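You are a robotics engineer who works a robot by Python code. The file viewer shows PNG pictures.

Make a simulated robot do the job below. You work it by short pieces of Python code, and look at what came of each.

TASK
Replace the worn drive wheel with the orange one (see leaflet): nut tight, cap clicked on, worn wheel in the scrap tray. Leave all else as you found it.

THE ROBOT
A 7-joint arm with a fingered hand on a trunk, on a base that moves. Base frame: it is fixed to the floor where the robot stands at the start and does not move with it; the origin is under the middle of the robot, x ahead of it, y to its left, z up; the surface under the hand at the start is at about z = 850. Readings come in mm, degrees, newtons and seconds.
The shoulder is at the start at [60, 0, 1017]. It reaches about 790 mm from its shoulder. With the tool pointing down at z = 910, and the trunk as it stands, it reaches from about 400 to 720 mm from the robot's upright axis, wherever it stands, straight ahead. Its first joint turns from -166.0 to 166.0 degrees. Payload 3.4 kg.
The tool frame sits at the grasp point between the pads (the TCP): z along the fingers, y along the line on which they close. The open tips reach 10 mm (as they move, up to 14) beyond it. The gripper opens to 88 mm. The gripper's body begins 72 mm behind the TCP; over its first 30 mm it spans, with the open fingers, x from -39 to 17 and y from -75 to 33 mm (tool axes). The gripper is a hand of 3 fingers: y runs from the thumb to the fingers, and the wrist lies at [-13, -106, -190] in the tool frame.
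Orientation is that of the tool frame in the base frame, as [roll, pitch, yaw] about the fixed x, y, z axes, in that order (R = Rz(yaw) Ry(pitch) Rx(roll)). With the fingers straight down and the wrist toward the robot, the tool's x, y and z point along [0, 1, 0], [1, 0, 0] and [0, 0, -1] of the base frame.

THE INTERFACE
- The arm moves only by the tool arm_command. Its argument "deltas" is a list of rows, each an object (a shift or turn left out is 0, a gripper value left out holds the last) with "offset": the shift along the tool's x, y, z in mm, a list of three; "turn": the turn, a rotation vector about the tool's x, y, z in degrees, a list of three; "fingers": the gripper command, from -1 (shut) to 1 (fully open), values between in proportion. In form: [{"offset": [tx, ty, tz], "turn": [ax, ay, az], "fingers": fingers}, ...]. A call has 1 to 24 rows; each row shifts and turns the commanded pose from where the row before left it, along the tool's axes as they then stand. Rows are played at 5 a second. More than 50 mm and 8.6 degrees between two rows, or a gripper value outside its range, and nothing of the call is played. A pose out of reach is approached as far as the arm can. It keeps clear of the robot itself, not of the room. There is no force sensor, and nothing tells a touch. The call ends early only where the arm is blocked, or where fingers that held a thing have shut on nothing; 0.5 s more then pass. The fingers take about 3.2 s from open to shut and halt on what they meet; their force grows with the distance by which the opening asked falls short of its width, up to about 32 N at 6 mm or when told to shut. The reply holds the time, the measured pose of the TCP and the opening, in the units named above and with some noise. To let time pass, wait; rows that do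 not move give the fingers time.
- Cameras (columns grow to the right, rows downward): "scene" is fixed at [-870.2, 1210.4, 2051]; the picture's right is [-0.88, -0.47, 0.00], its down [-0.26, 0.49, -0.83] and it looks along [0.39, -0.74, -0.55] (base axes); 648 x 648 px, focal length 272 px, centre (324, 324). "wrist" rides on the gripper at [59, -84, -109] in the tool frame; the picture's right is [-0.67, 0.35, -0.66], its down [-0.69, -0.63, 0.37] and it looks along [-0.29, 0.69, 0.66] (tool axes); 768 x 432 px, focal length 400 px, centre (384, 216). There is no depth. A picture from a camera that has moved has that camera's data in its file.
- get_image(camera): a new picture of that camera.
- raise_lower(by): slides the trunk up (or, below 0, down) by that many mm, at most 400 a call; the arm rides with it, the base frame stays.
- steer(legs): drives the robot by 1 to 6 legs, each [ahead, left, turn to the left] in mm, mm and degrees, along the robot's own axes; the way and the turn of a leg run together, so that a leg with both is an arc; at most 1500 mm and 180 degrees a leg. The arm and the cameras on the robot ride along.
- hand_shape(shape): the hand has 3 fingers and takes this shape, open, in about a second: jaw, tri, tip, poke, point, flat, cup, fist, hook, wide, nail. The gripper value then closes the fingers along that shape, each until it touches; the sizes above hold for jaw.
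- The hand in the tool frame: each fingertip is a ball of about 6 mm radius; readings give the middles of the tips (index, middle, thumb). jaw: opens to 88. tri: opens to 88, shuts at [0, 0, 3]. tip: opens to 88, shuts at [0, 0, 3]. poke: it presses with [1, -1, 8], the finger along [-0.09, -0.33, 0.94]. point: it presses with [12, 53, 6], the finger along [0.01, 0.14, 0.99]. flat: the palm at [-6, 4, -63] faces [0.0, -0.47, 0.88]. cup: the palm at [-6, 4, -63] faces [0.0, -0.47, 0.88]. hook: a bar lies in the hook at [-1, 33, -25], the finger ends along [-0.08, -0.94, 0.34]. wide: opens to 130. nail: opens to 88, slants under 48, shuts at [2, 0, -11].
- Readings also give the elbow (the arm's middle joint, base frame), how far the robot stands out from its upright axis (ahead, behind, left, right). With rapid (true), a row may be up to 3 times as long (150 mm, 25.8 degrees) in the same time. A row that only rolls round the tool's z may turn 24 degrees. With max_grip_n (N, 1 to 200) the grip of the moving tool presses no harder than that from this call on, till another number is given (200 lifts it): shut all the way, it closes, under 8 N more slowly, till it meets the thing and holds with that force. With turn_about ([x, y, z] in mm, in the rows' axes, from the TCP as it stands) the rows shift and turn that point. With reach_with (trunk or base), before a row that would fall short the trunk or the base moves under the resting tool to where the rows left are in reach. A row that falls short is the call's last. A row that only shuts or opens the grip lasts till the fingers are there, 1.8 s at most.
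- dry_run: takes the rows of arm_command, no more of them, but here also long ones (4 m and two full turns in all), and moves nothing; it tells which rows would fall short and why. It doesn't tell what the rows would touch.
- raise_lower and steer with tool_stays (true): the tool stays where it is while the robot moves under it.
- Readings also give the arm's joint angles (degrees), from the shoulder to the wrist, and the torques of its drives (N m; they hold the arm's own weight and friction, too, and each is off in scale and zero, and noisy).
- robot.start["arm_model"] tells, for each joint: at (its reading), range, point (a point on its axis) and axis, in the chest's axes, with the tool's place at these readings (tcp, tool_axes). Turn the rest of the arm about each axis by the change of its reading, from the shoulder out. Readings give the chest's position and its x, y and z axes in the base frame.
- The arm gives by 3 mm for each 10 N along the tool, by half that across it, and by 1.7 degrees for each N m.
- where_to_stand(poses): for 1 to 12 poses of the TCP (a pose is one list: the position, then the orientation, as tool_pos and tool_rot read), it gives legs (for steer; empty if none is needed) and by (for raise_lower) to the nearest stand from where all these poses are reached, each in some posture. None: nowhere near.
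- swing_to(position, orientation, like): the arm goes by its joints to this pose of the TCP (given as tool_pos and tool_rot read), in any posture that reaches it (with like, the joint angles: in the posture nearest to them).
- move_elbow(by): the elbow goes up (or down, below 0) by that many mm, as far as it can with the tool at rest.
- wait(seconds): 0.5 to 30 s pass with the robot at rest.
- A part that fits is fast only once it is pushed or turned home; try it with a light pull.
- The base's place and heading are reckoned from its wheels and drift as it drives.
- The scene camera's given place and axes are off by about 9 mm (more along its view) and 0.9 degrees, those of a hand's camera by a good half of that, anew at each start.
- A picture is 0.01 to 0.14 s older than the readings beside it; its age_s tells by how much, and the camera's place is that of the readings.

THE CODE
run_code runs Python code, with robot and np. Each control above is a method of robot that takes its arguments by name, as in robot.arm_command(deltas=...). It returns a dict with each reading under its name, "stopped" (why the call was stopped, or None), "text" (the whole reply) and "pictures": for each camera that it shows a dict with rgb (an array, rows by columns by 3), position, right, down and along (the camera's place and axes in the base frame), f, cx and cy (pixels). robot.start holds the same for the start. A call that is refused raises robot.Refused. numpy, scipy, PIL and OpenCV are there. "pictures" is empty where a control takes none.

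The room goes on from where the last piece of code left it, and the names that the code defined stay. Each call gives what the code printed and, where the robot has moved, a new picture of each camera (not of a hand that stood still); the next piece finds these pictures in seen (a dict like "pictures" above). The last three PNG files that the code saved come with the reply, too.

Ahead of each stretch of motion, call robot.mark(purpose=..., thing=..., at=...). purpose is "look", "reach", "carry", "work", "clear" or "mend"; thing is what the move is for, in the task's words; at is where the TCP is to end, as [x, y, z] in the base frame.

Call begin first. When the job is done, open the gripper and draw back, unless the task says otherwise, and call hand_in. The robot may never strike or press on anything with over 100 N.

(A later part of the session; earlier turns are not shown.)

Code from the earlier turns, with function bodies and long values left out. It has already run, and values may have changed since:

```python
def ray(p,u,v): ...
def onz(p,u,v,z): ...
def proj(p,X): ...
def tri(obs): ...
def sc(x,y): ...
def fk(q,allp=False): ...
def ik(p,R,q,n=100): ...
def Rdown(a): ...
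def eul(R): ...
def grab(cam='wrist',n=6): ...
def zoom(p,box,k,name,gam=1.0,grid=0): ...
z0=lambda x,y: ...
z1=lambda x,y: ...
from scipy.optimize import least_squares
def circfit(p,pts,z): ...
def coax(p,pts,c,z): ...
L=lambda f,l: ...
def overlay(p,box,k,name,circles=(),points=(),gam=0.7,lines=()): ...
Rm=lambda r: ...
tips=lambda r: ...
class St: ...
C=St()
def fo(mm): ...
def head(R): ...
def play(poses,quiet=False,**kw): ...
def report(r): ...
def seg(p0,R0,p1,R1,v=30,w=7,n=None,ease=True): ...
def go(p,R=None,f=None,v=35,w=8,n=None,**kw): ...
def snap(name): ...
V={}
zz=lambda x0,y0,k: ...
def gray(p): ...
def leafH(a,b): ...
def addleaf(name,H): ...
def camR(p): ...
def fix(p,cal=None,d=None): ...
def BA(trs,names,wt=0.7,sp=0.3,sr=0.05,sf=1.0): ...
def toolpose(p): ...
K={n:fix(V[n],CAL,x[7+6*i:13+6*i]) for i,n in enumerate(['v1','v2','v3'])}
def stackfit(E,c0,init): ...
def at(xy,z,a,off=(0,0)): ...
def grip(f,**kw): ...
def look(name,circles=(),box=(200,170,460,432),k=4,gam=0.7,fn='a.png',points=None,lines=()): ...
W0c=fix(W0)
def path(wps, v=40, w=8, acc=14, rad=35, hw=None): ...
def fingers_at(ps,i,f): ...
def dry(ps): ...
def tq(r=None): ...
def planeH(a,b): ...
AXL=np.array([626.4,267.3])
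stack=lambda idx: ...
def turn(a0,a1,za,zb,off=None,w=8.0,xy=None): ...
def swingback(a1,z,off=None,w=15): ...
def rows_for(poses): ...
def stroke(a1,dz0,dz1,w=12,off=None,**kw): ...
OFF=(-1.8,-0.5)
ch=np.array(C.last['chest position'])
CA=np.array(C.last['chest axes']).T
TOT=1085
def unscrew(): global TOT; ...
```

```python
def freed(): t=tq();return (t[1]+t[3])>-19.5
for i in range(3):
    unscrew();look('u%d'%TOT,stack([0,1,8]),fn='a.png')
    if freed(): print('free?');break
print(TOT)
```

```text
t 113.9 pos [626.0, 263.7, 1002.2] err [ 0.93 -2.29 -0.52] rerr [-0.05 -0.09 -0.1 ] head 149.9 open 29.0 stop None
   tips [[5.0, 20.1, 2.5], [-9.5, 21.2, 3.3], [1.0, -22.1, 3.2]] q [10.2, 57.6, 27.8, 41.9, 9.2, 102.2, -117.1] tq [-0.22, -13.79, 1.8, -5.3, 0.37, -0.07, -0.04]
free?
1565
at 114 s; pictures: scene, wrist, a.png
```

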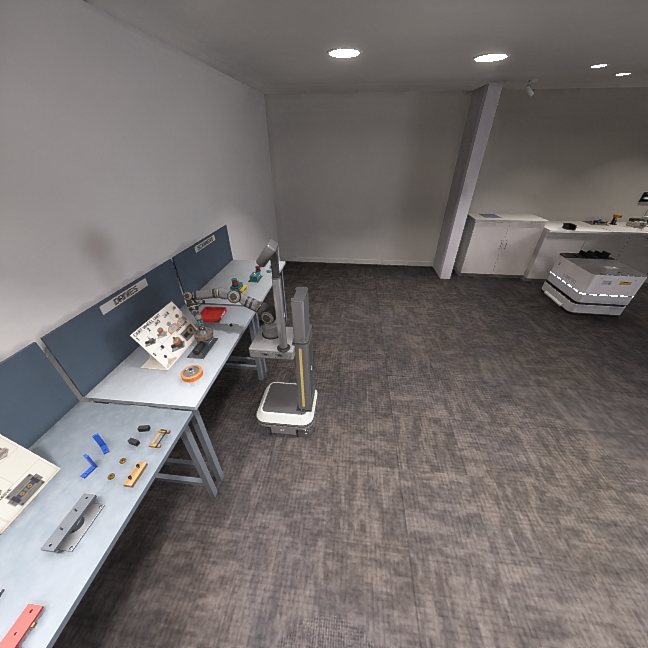

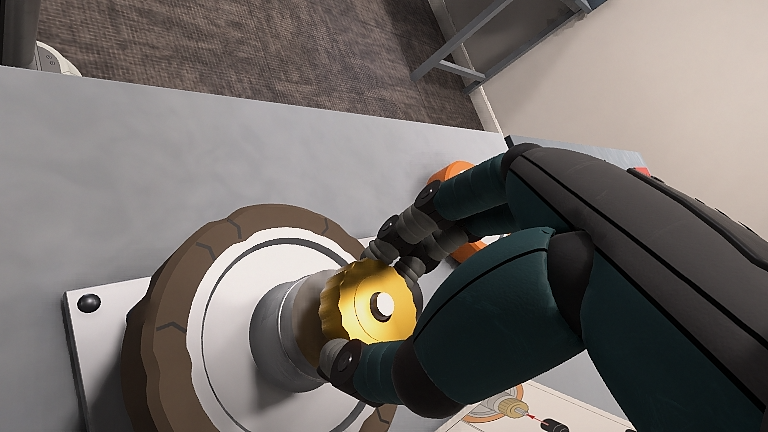

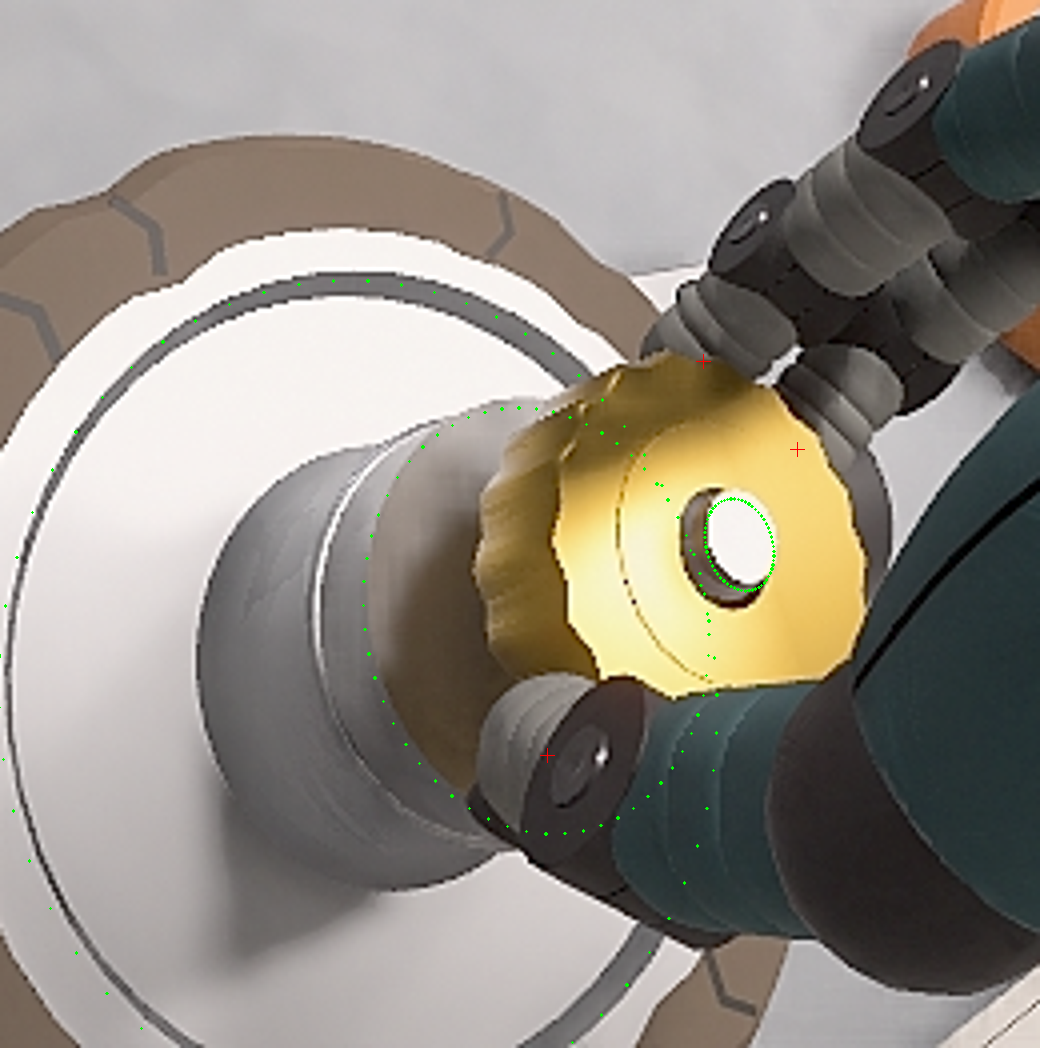

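```python
robot.mark(purpose="carry",thing="nut",at=[617,66,863])
NUTG=(C.p.copy(),C.R.copy())
go(C.p+[0,0,30],v=8)
look('v22',stack([0,1,8]),fn='a.png',box=(180,170,460,432))
```

```text
t 115.7 pos [626.8, 264.8, 1032.6] err [ 1.73 -1.19 -0.12] rerr [-0.35  0.2  -0.2 ] head 149.8 open 29.0 stop None
   tips [[5.0, 20.1, 2.5], [-9.5, 21.2, 3.3], [-0.4, -21.5, 3.2]] q [8.6, 58.2, 28.1, 34.6, 9.5, 108.1, -114.6] tq [0.17, -14.19, 1.84, -4.5, 0.48, 0.2, 0.05]
at 116 s; pictures: scene, wrist, a.png
```

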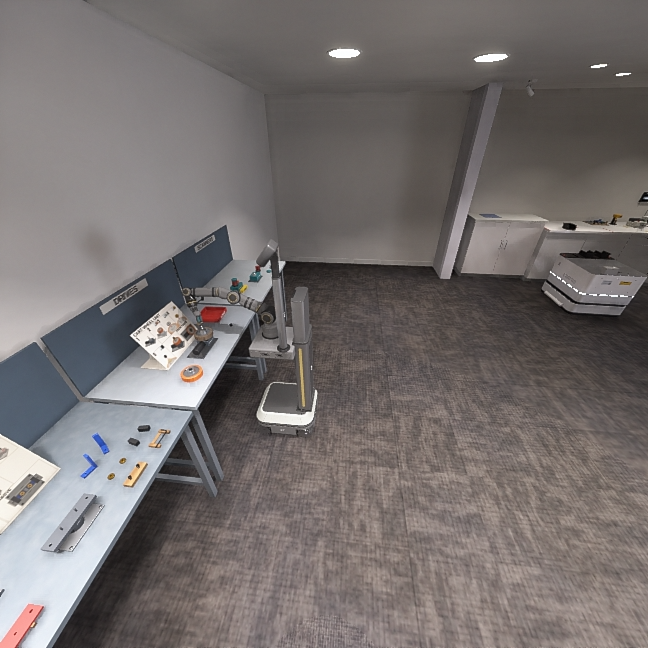

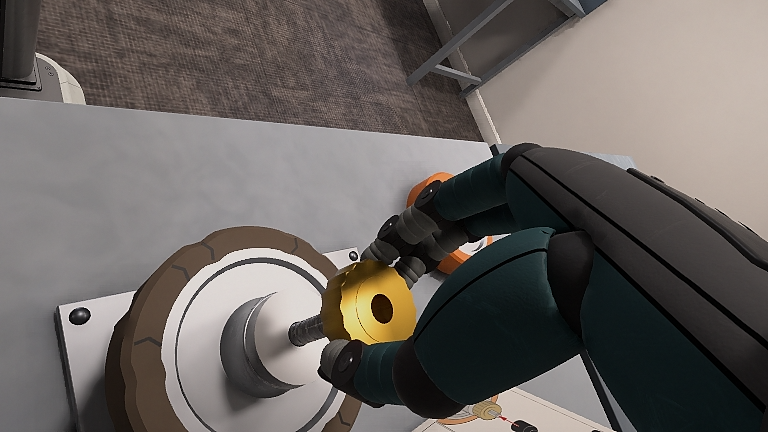

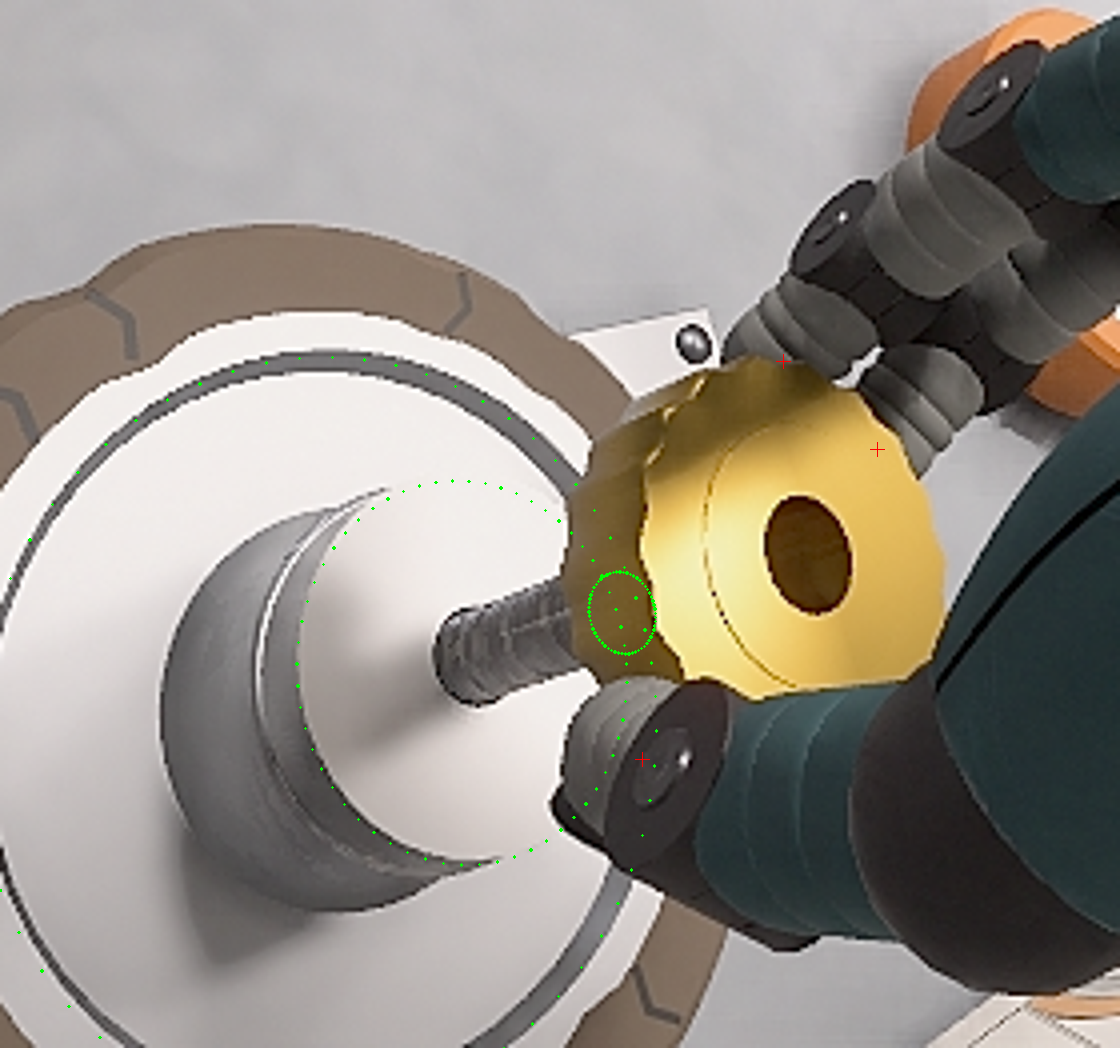

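```python
ps=path([([612,150,1038],95),([617,66,950],45),([617,66,866],45)],rad=45)
dry(ps);play(ps);look('v23',fn='b.png')
go([617,66,862],v=4)
look('v24',fn='a.png')
```

```text
every row is in reach
fingertips at the last pose, as now bent (base frame): [[628.0, 83.0, 863.0], [639.0, 73.0, 863.0], [602.0, 49.0, 863.0]]
t 120.2 pos [616.8, 65.0, 865.1] err [-0.2 -1.  -0.9] rerr [-0.21 -0.07  0.1 ] head 45.1 open 29.0 stop None
   tips [[5.0, 20.1, 2.5], [-9.5, 21.2, 3.3], [0.2, -21.9, 2.1]] q [46.1, 25.4, 20.1, 124.1, 69.6, 21.0, -116.1] tq [0.41, -8.42, 1.37, -4.15, 0.28, 0.22, -0.02]
t 121.1 pos [617.3, 65.2, 863.0] err [ 0.3 -0.8  1. ] rerr [-0.21 -0.07  0.1 ] head 45.1 open 29.0 stop None
   tips [[5.0, 20.1, 2.5], [-9.5, 21.2, 3.3], [0.2, -21.9, 2.1]] q [46.6, 26.1, 20.6, 124.1, 70.8, 20.5, -117.7] tq [0.53, -8.3, 1.21, -3.67, 0.26, 0.2, -0.03]
at 121 s; pictures: scene, wrist, b.png, a.png
```

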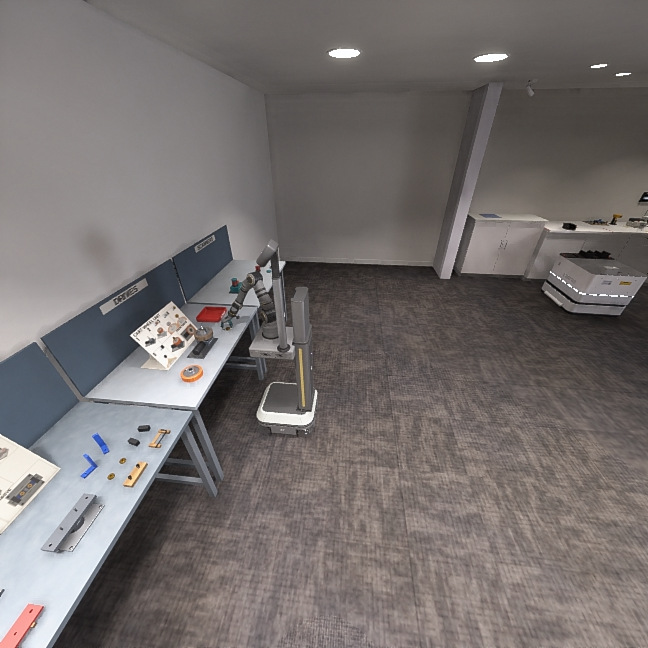

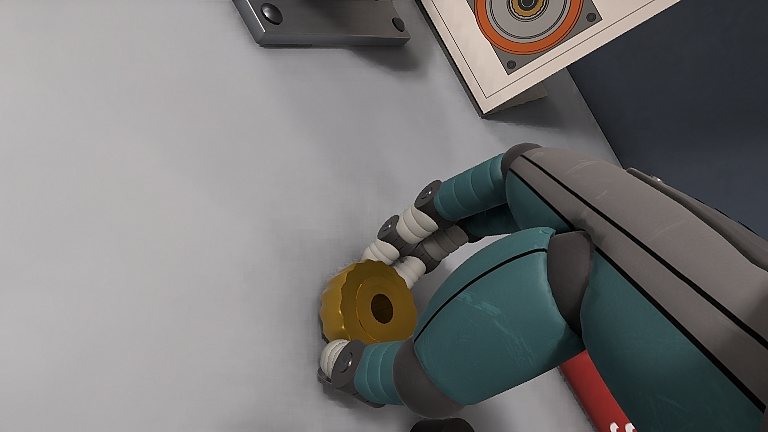

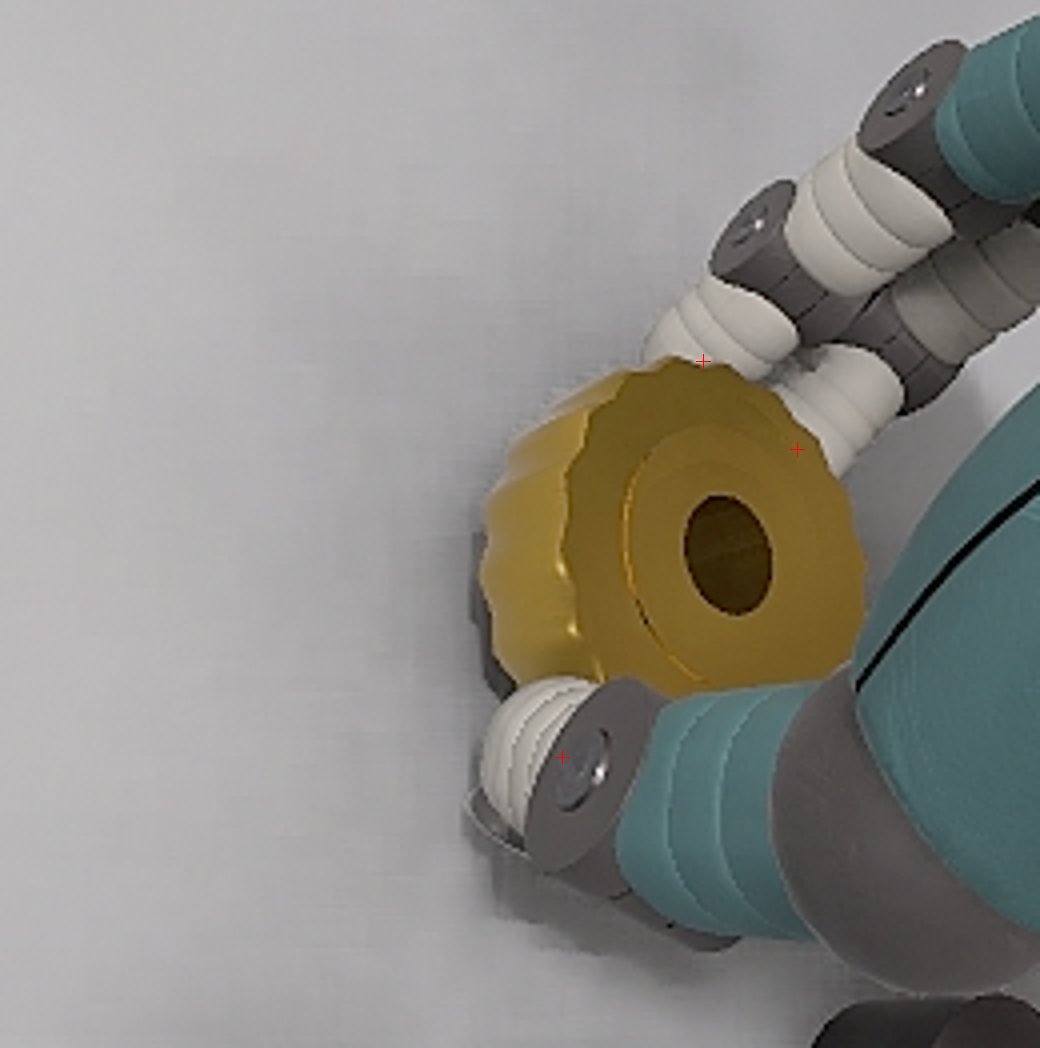

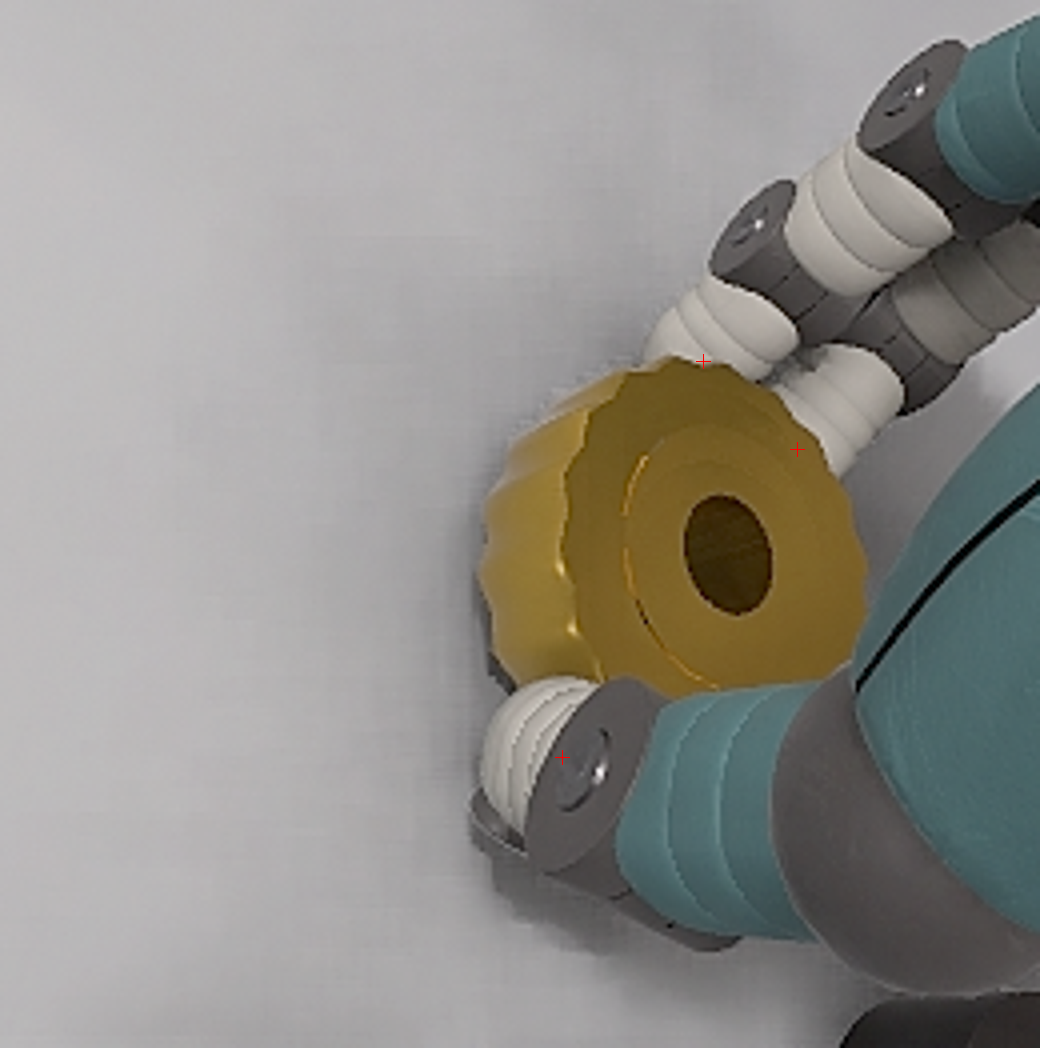

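```python
go([617,66,860],v=4);look('v25',fn='b.png')
NUTT=(C.p.copy(),C.R.copy())
robot.mark(purpose="clear",thing="nut",at=[617,66,900])
grip(fo(50));look('v26',fn='a.png')
```

```text
t 121.5 pos [617.2, 65.3, 862.6] err [ 0.2 -0.7  2.6] rerr [-0.14 -0.14  0.1 ] head 45.1 open 29.0 stop None
   tips [[5.0, 20.1, 2.5], [-9.5, 21.2, 3.3], [0.2, -21.9, 2.1]] q [46.7, 26.2, 20.7, 124.2, 71.0, 20.4, -118.0] tq [0.56, -7.33, 1.17, -2.62, 0.14, 0.09, -0.05]
t 123.0 pos [617.6, 65.0, 860.4] err [ 0.6 -1.   0.4] rerr [-0.21 -0.07  0.1 ] head 45.1 open 49.0 stop None
   tips [[6.0, 29.5, 2.5], [-9.6, 31.5, 2.9], [-0.3, -31.9, 2.0]] q [46.8, 26.6, 20.8, 124.0, 71.2, 20.2, -118.3] tq [0.45, -8.48, 1.39, -3.27, 0.22, 0.17, 0.01]
at 123 s; pictures: scene, wrist, b.png, a.png
```

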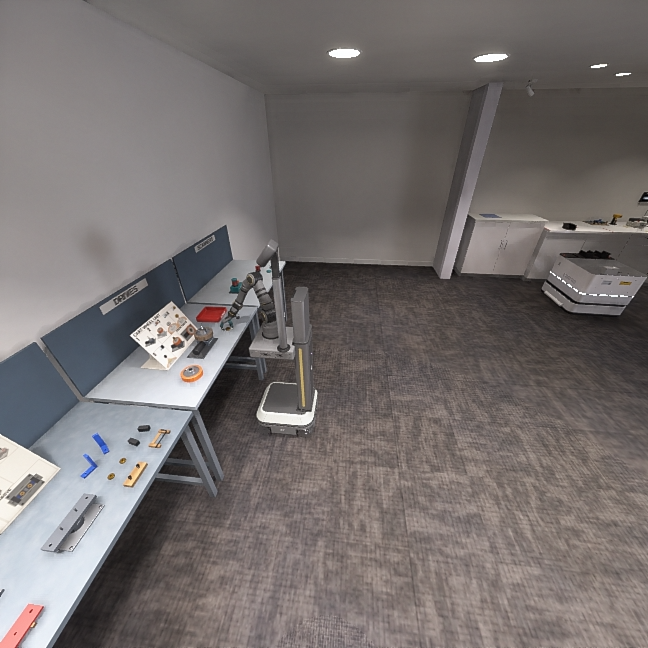

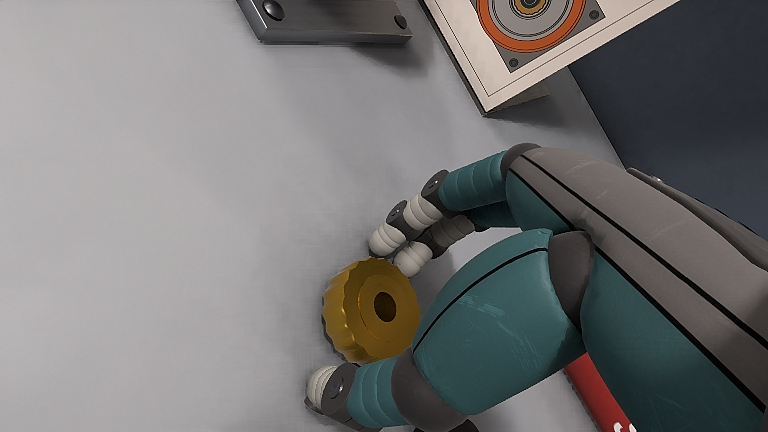

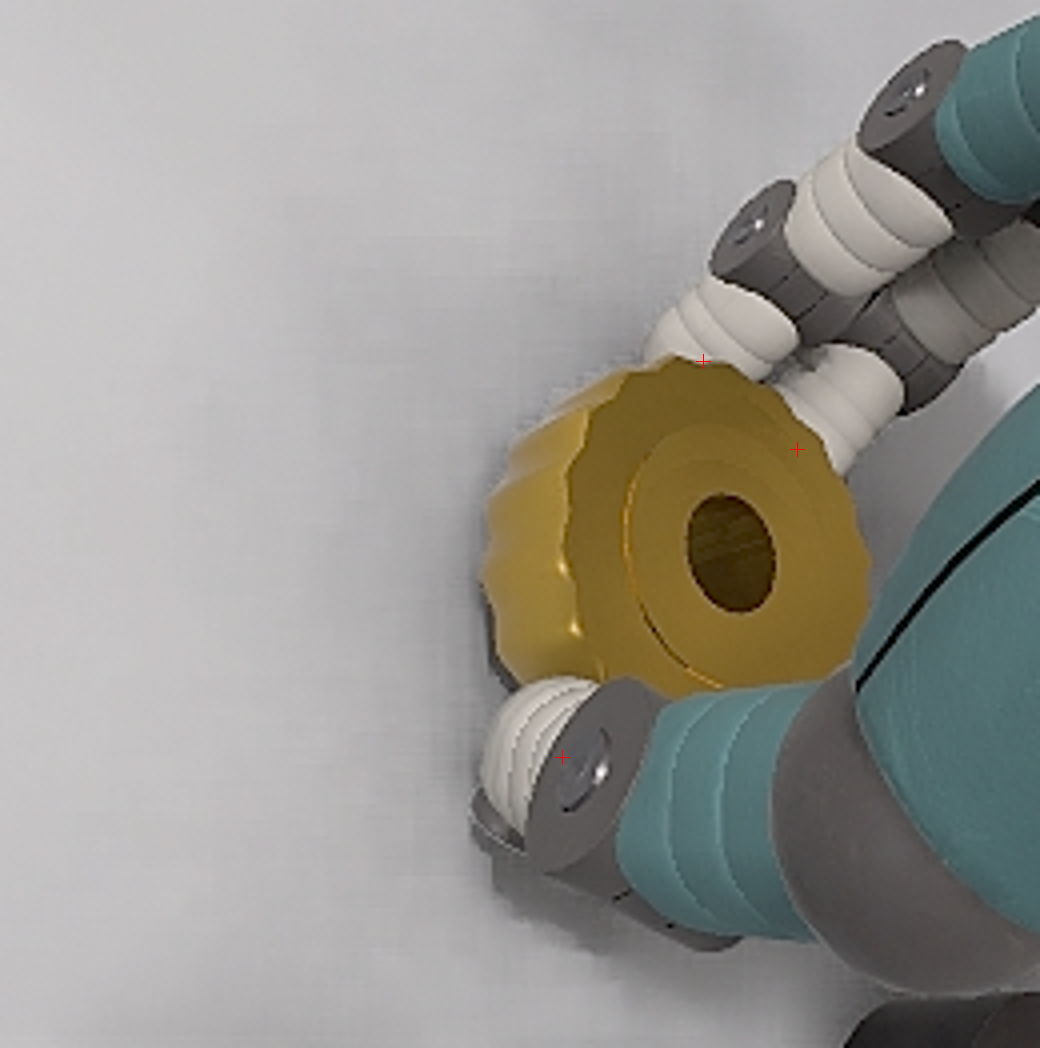

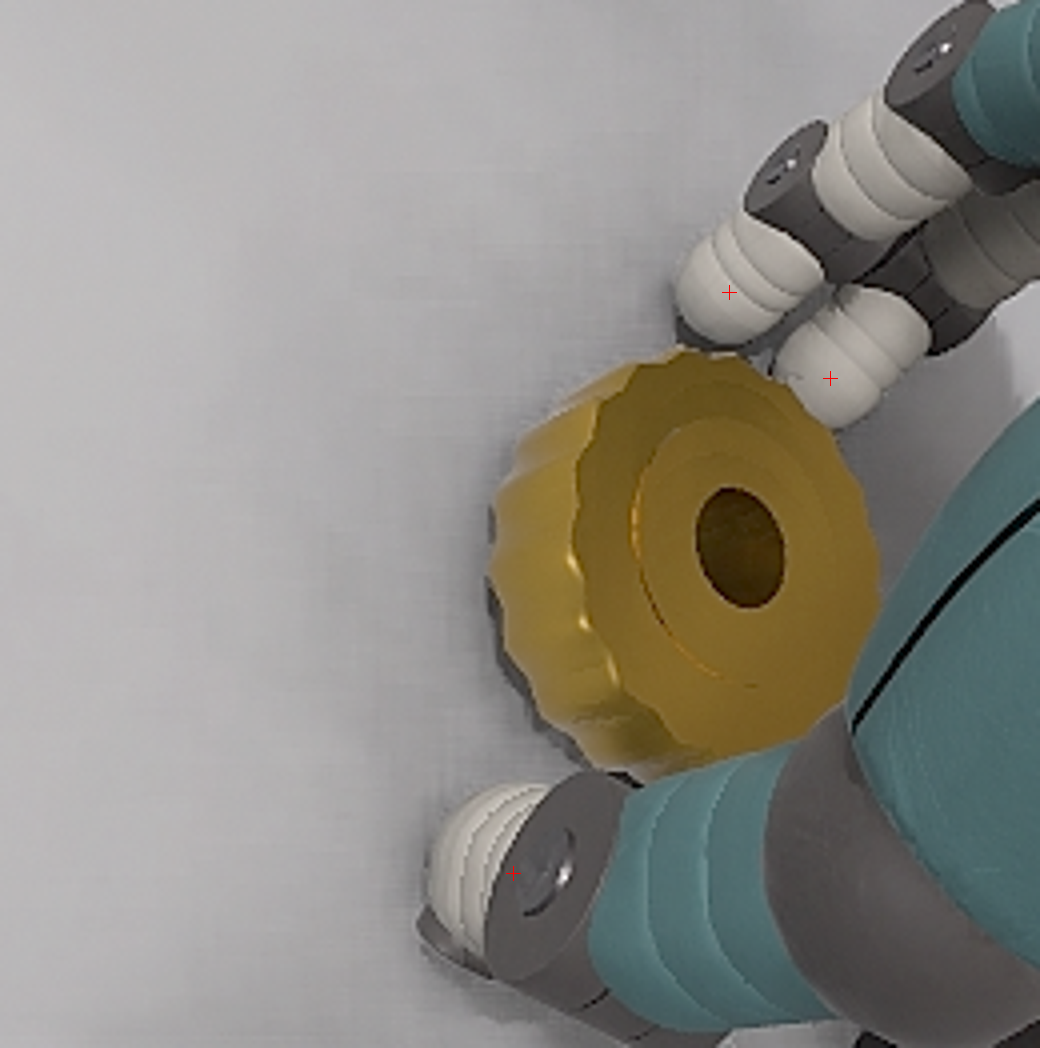

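```python
robot.mark(purpose="reach",thing="washer",at=[626,267,980.5])
OFF=(-1.5,-0.7)
ps=path([([617,70,960],45),([621,150,1040],45),(at(AXL,1040,45,OFF),45),(at(AXL,980.5,45,OFF),45)],rad=40)
ps[3][2]=fo(58)
play(ps)
look('v27',stack([0,1,2,8]),fn='a.png')
```

```text
t 126.3 pos [627.2, 269.1, 980.4] err [ 1.37  0.24 -0.1 ] rerr [-0.21 -0.07  0.1 ] head 45.1 open 56.1 stop None
   tips [[5.9, 34.0, 3.2], [-9.3, 34.9, 3.0], [-0.3, -34.9, 1.7]] q [13.1, 17.6, 20.4, 107.7, 12.5, 20.7, -28.3] tq [0.39, -8.54, 1.01, -4.77, 0.16, -0.47, -0.03]
at 126 s; pictures: scene, wrist, a.png
```

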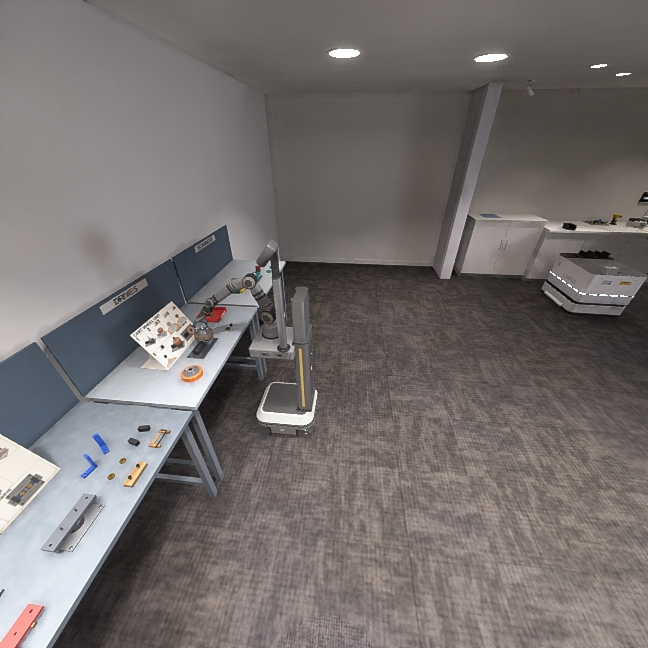

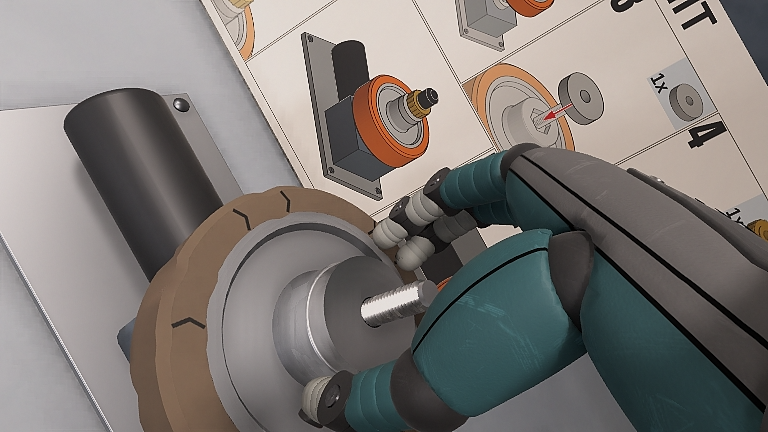

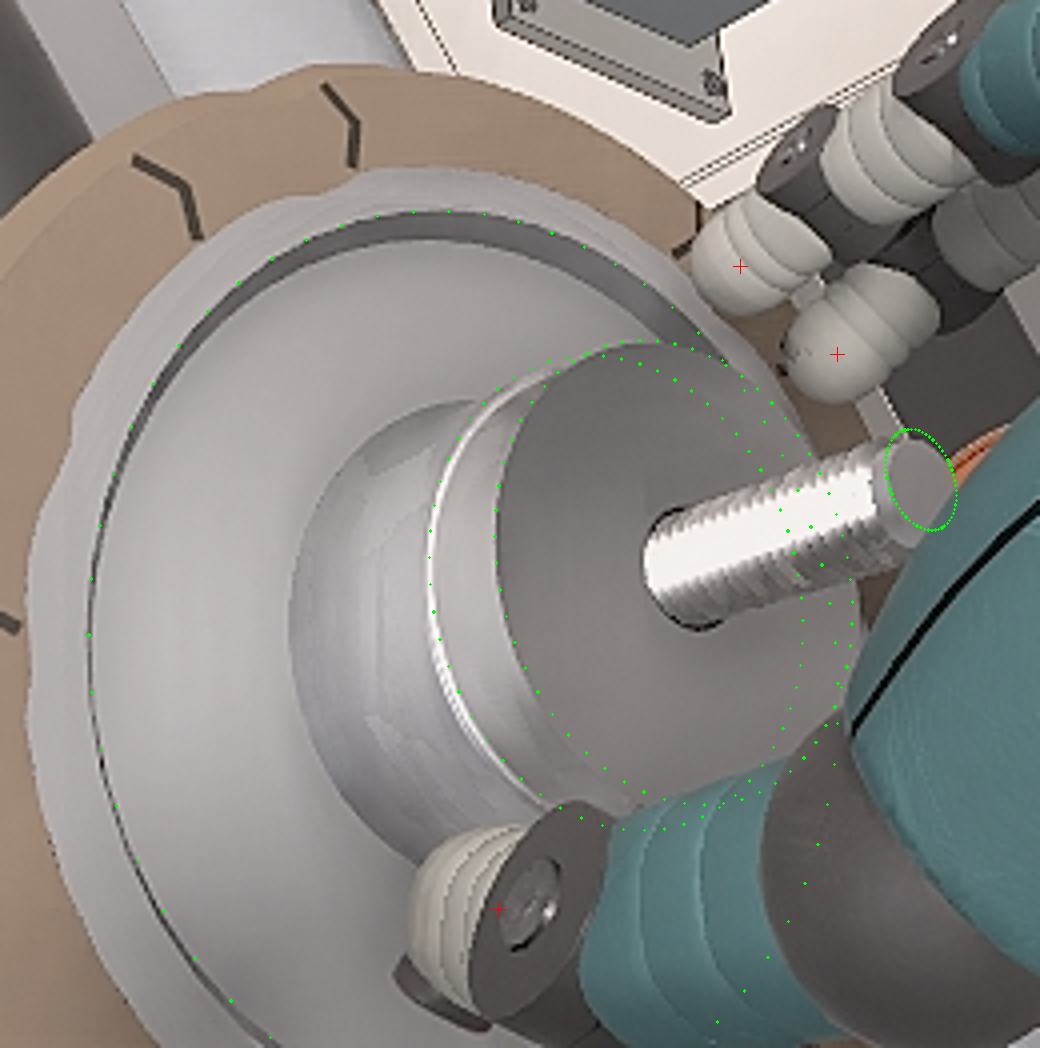

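```python
grip(-1,max_grip_n=10);look('v28',stack([0,1,8]),fn='b.png')
WASG=(C.p.copy(),C.R.copy())
robot.mark(purpose="carry",thing="washer",at=[592,124,860])
go(C.p+[0,0,46],v=8)
look('v29',stack([0,2,8]),fn='a.png',box=(160,170,460,432))
```

```text
t 127.9 pos [627.3, 268.7, 980.1] err [ 1.47 -0.16 -0.4 ] rerr [-0.21 -0.07  0.1 ] head 45.1 open 35.3 stop None
   tips [[5.4, 22.4, 3.3], [-8.5, 22.9, 2.8], [-0.3, -25.3, 1.8]] q [13.2, 17.6, 20.4, 107.8, 12.6, 20.7, -28.4] tq [-0.16, -8.51, 0.71, -5.36, 0.09, -0.49, 0.05]
t 130.4 pos [625.9, 269.3, 1025.2] err [ 0.07  0.44 -1.3 ] rerr [-0.21 -0.07  0.1 ] head 45.1 open 34.3 stop None
   tips [[4.6, 20.5, 4.0], [-9.9, 21.5, 2.8], [0.2, -26.1, 3.6]] q [13.0, 13.0, 19.8, 104.2, 12.0, 28.5, -26.2] tq [-0.21, -9.02, 0.65, -5.32, 0.07, -0.5, 0.07]
at 130 s; pictures: scene, wrist, b.png, a.png
```

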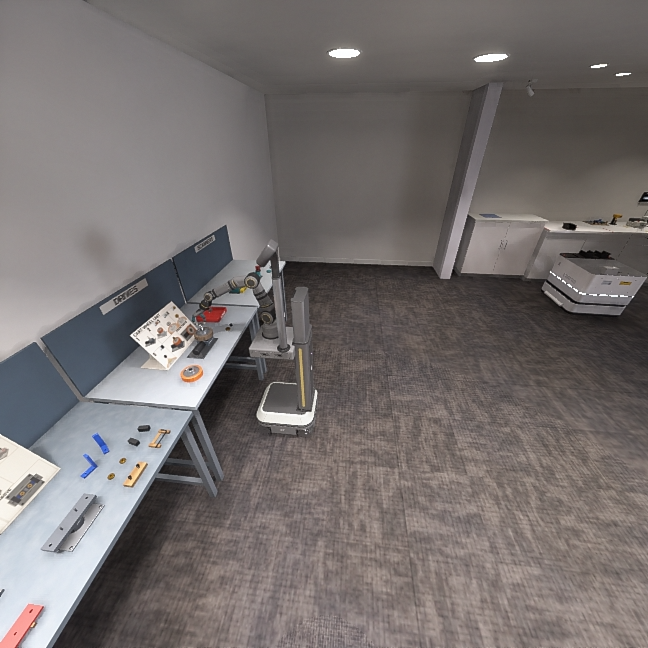

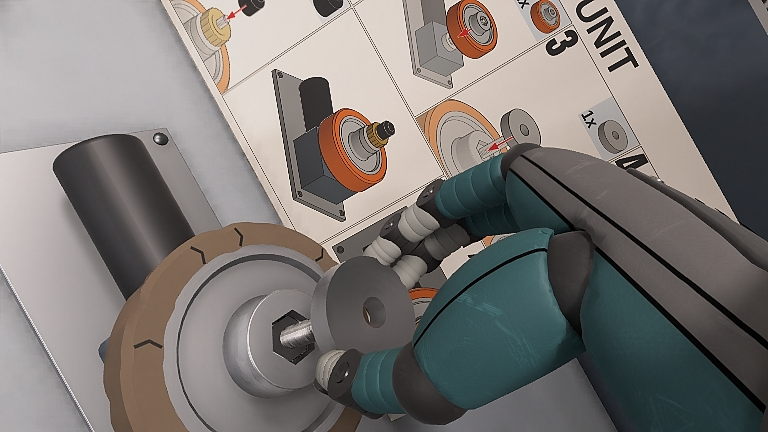

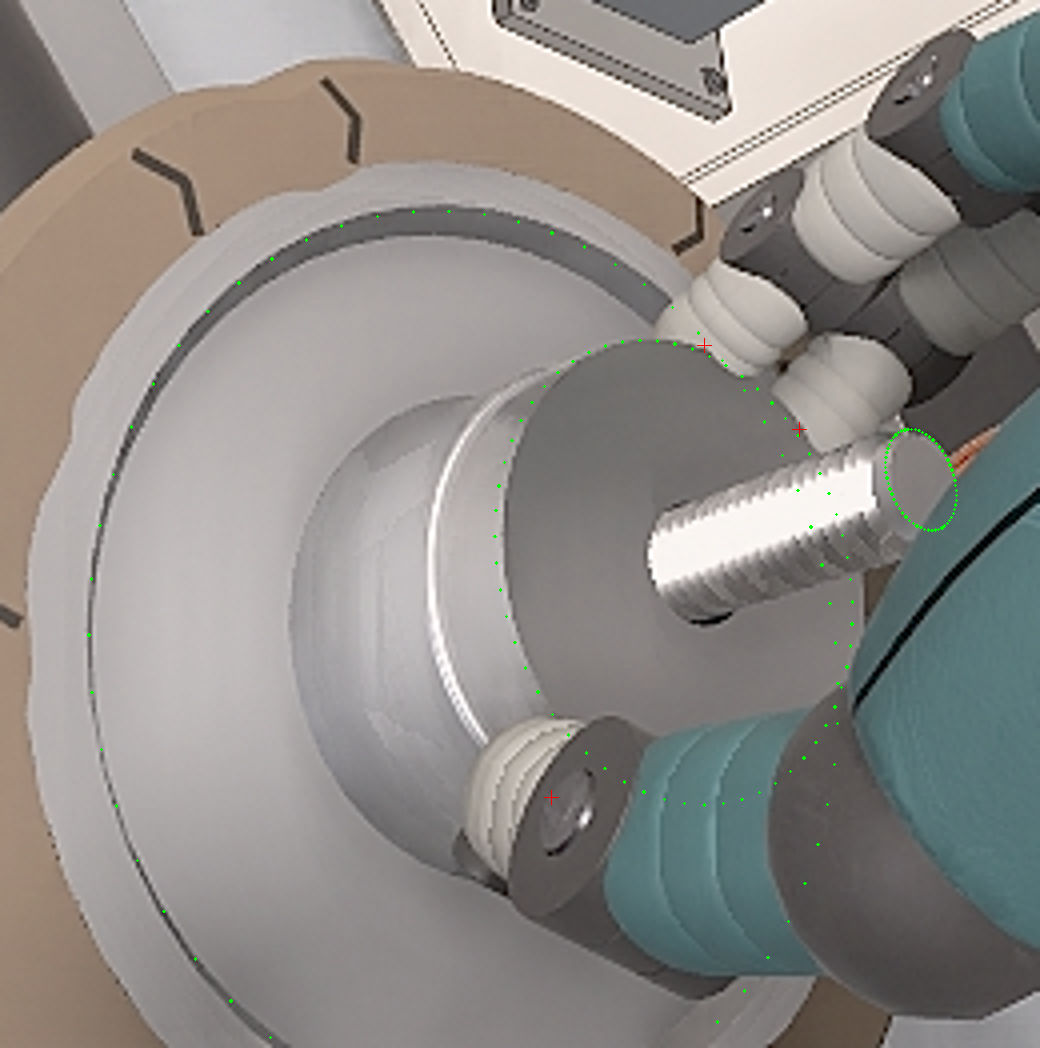

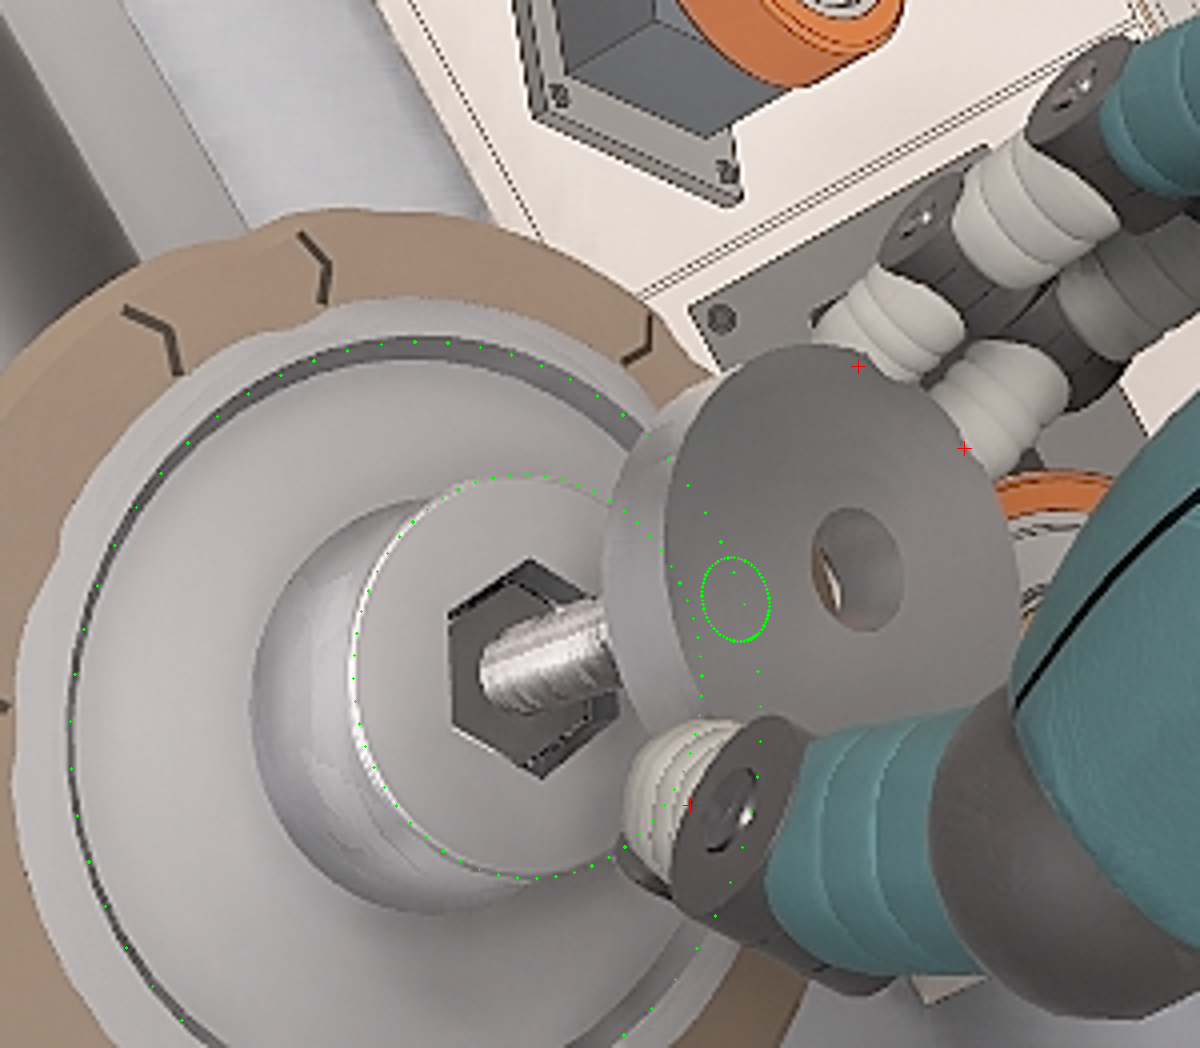

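```python
ps=path([([598,140,1030],45),([590,122,950],45),([590,122,864],45)],rad=45)
ps+=[[np.array([590,122,861.]),Rdown(45),None],[np.array([590,122,859.]),Rdown(45),None]]
play(ps);look('v30',fn='b.png')
```

```text
t 133.4 pos [590.9, 121.6, 860.5] err [ 0.9 -0.4  1.5] rerr [-0.14 -0.14  0.1 ] head 45.1 open 34.3 stop None
   tips [[4.6, 20.5, 4.0], [-9.9, 21.5, 2.8], [0.0, -26.7, 2.5]] q [41.1, 23.5, 25.0, 130.4, 91.6, 14.2, -130.8] tq [0.1, -6.49, 1.21, -2.26, 0.08, 0.19, -0.06]
at 133 s; pictures: scene, wrist, b.png
```

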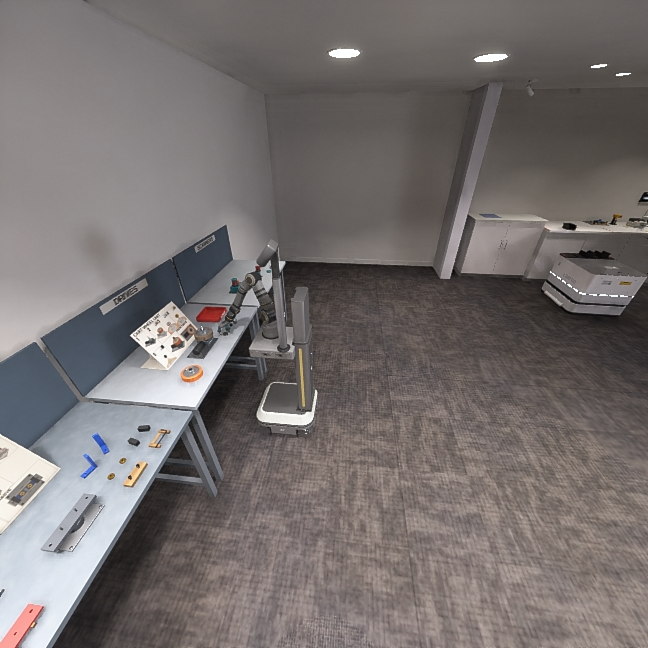

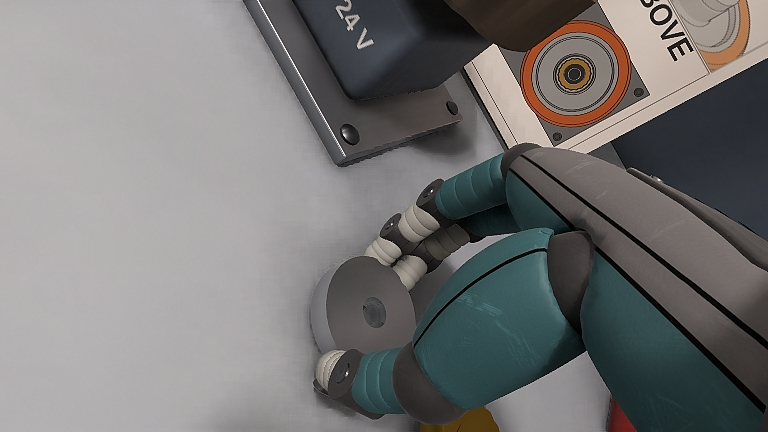

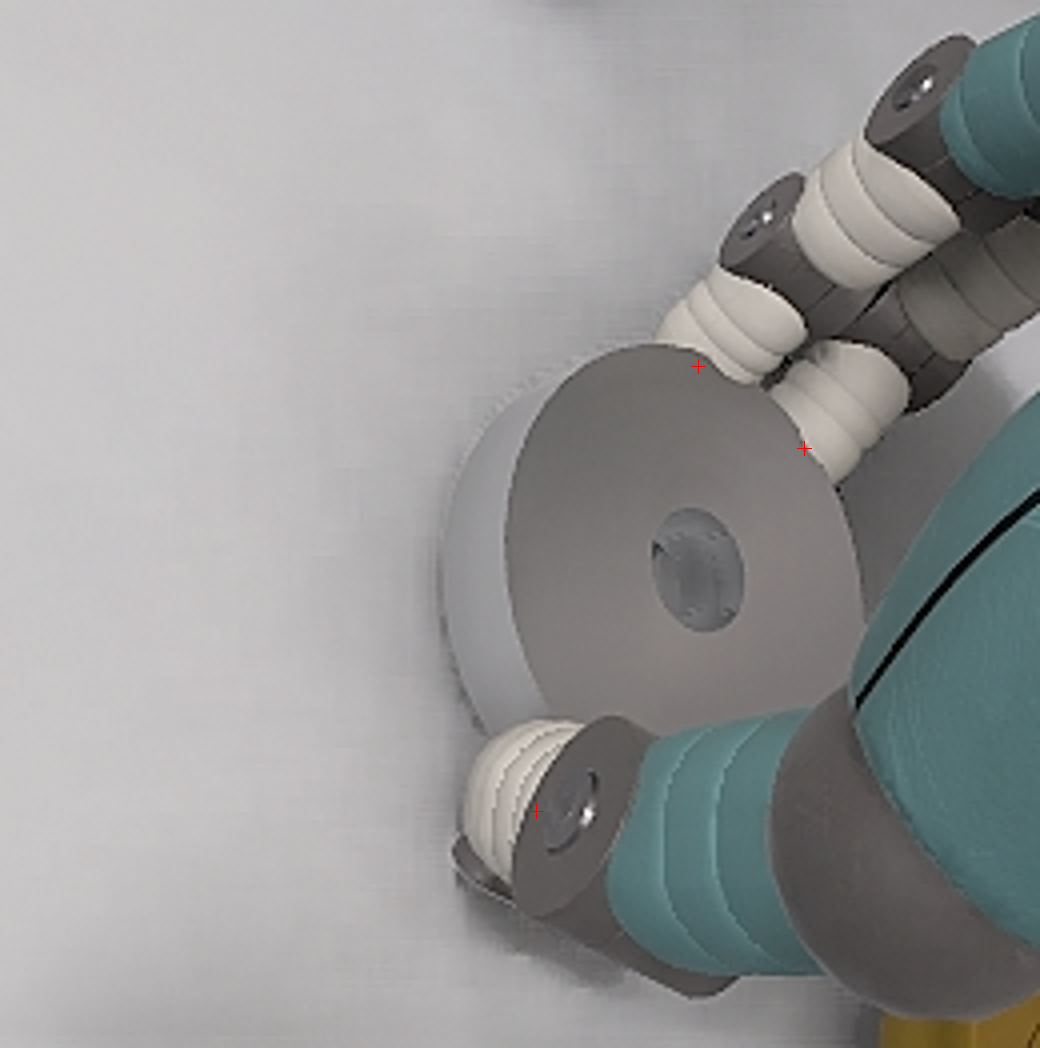

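```python
WAST=(C.p.copy(),C.R.copy())
robot.mark(purpose="clear",thing="washer",at=[590,122,900])
grip(fo(56));look('v31',fn='b.png')
print('FL',tri([(K['v7'],452,107),(K['v10'],356,104)]))
print('FR',tri([(K['v2'],551,416),(K['v10'],398,38)]))
print('BL',tri([(K['v2'],469,250),(K['v4'],441,136),(K['v6'],419,147),(W0c,428,98)]))
print('BR',tri([(K['v1'],553,375),(K['v7'],555,64),(W0c,497,149)]))
print('BR floor',tri([(K['v1'],535.4,379.6),(K['v7'],526,86),(W0c,481.5,158.5)]))
z29=zz(160,170,4)
hexv=np.array([onz(K['v29'],*z29(*a),972.6) for a in[(530,558),(447,612),(453,727),(542,779),(617,718)]])
print(hexv)
def hexfit(P,c0):
    P=np.array(P)[:,:2];a0=np.arctan2(*(P-c0).T[::-1]);k=np.round((a0-a0[0])/(np.pi/3))
    r=least_squares(lambda x:(x[:2]+x[2]*np.c_[np.cos(x[3]+k*np.pi/3),np.sin(x[3]+k*np.pi/3)]-P).ravel(),np.r_[c0,12,a0[0]])
    return r.x[:2],r.x[2],np.degrees(r.x[3])%60,np.std(r.fun)
print(hexfit(hexv,AXL))
zoom(V['v15'],(370,80,510,210),8,'a.png',0.8)
```

```text
t 135.1 pos [591.4, 120.2, 860.4] err [ 1.4 -1.8  1.4] rerr [-0.14 -0.14  0.1 ] head 45.1 open 58.0 stop None
   tips [[4.8, 35.2, 3.6], [-9.4, 38.2, 3.3], [-0.6, -34.1, 3.7]] q [41.1, 23.7, 24.9, 130.3, 91.5, 14.2, -130.8] tq [-0.43, -7.03, 0.85, -2.76, -0.01, 0.08, 0.01]
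FL (array([761.75,  24.41, 888.35]), [array([ 2.4, -0.4]), array([-0.8,  0.9])])
FR (array([ 839.28, -134.8 ,  889.7 ]), [array([-0.5,  0.1]), array([ 0.3, -0.5])])
BL (array([927.51, 103.64, 890.08]), [array([ 0.3, -0.2]), array([-0.9,  0. ]), array([-0.3,  0.9]), array([ 0.8, -0.3])])
BR (array([1005.81,  -56.61,  888.26]), [array([0.6, 0.2]), array([0.6, 0.4]), array([-0.9, -0.2])])
BR floor (array([1002.99,  -58.08,  854.61]), [array([ 0. , -0.3]), array([ 0.9, -0.2]), array([-0.4,  0.4])])
[[627.07 279.54 972.6 ]
 [615.83 274.9  972.6 ]
 [614.6  262.87 972.6 ]
 [624.14 255.57 972.6 ]
 [634.92 260.14 972.6 ]]
(array([625.53, 267.54]), np.float64(12.032619631441744), np.float64(22.750281464769387), np.float64(0.11100177865778141))
at 135 s; pictures: scene, wrist, b.png, a.png
```

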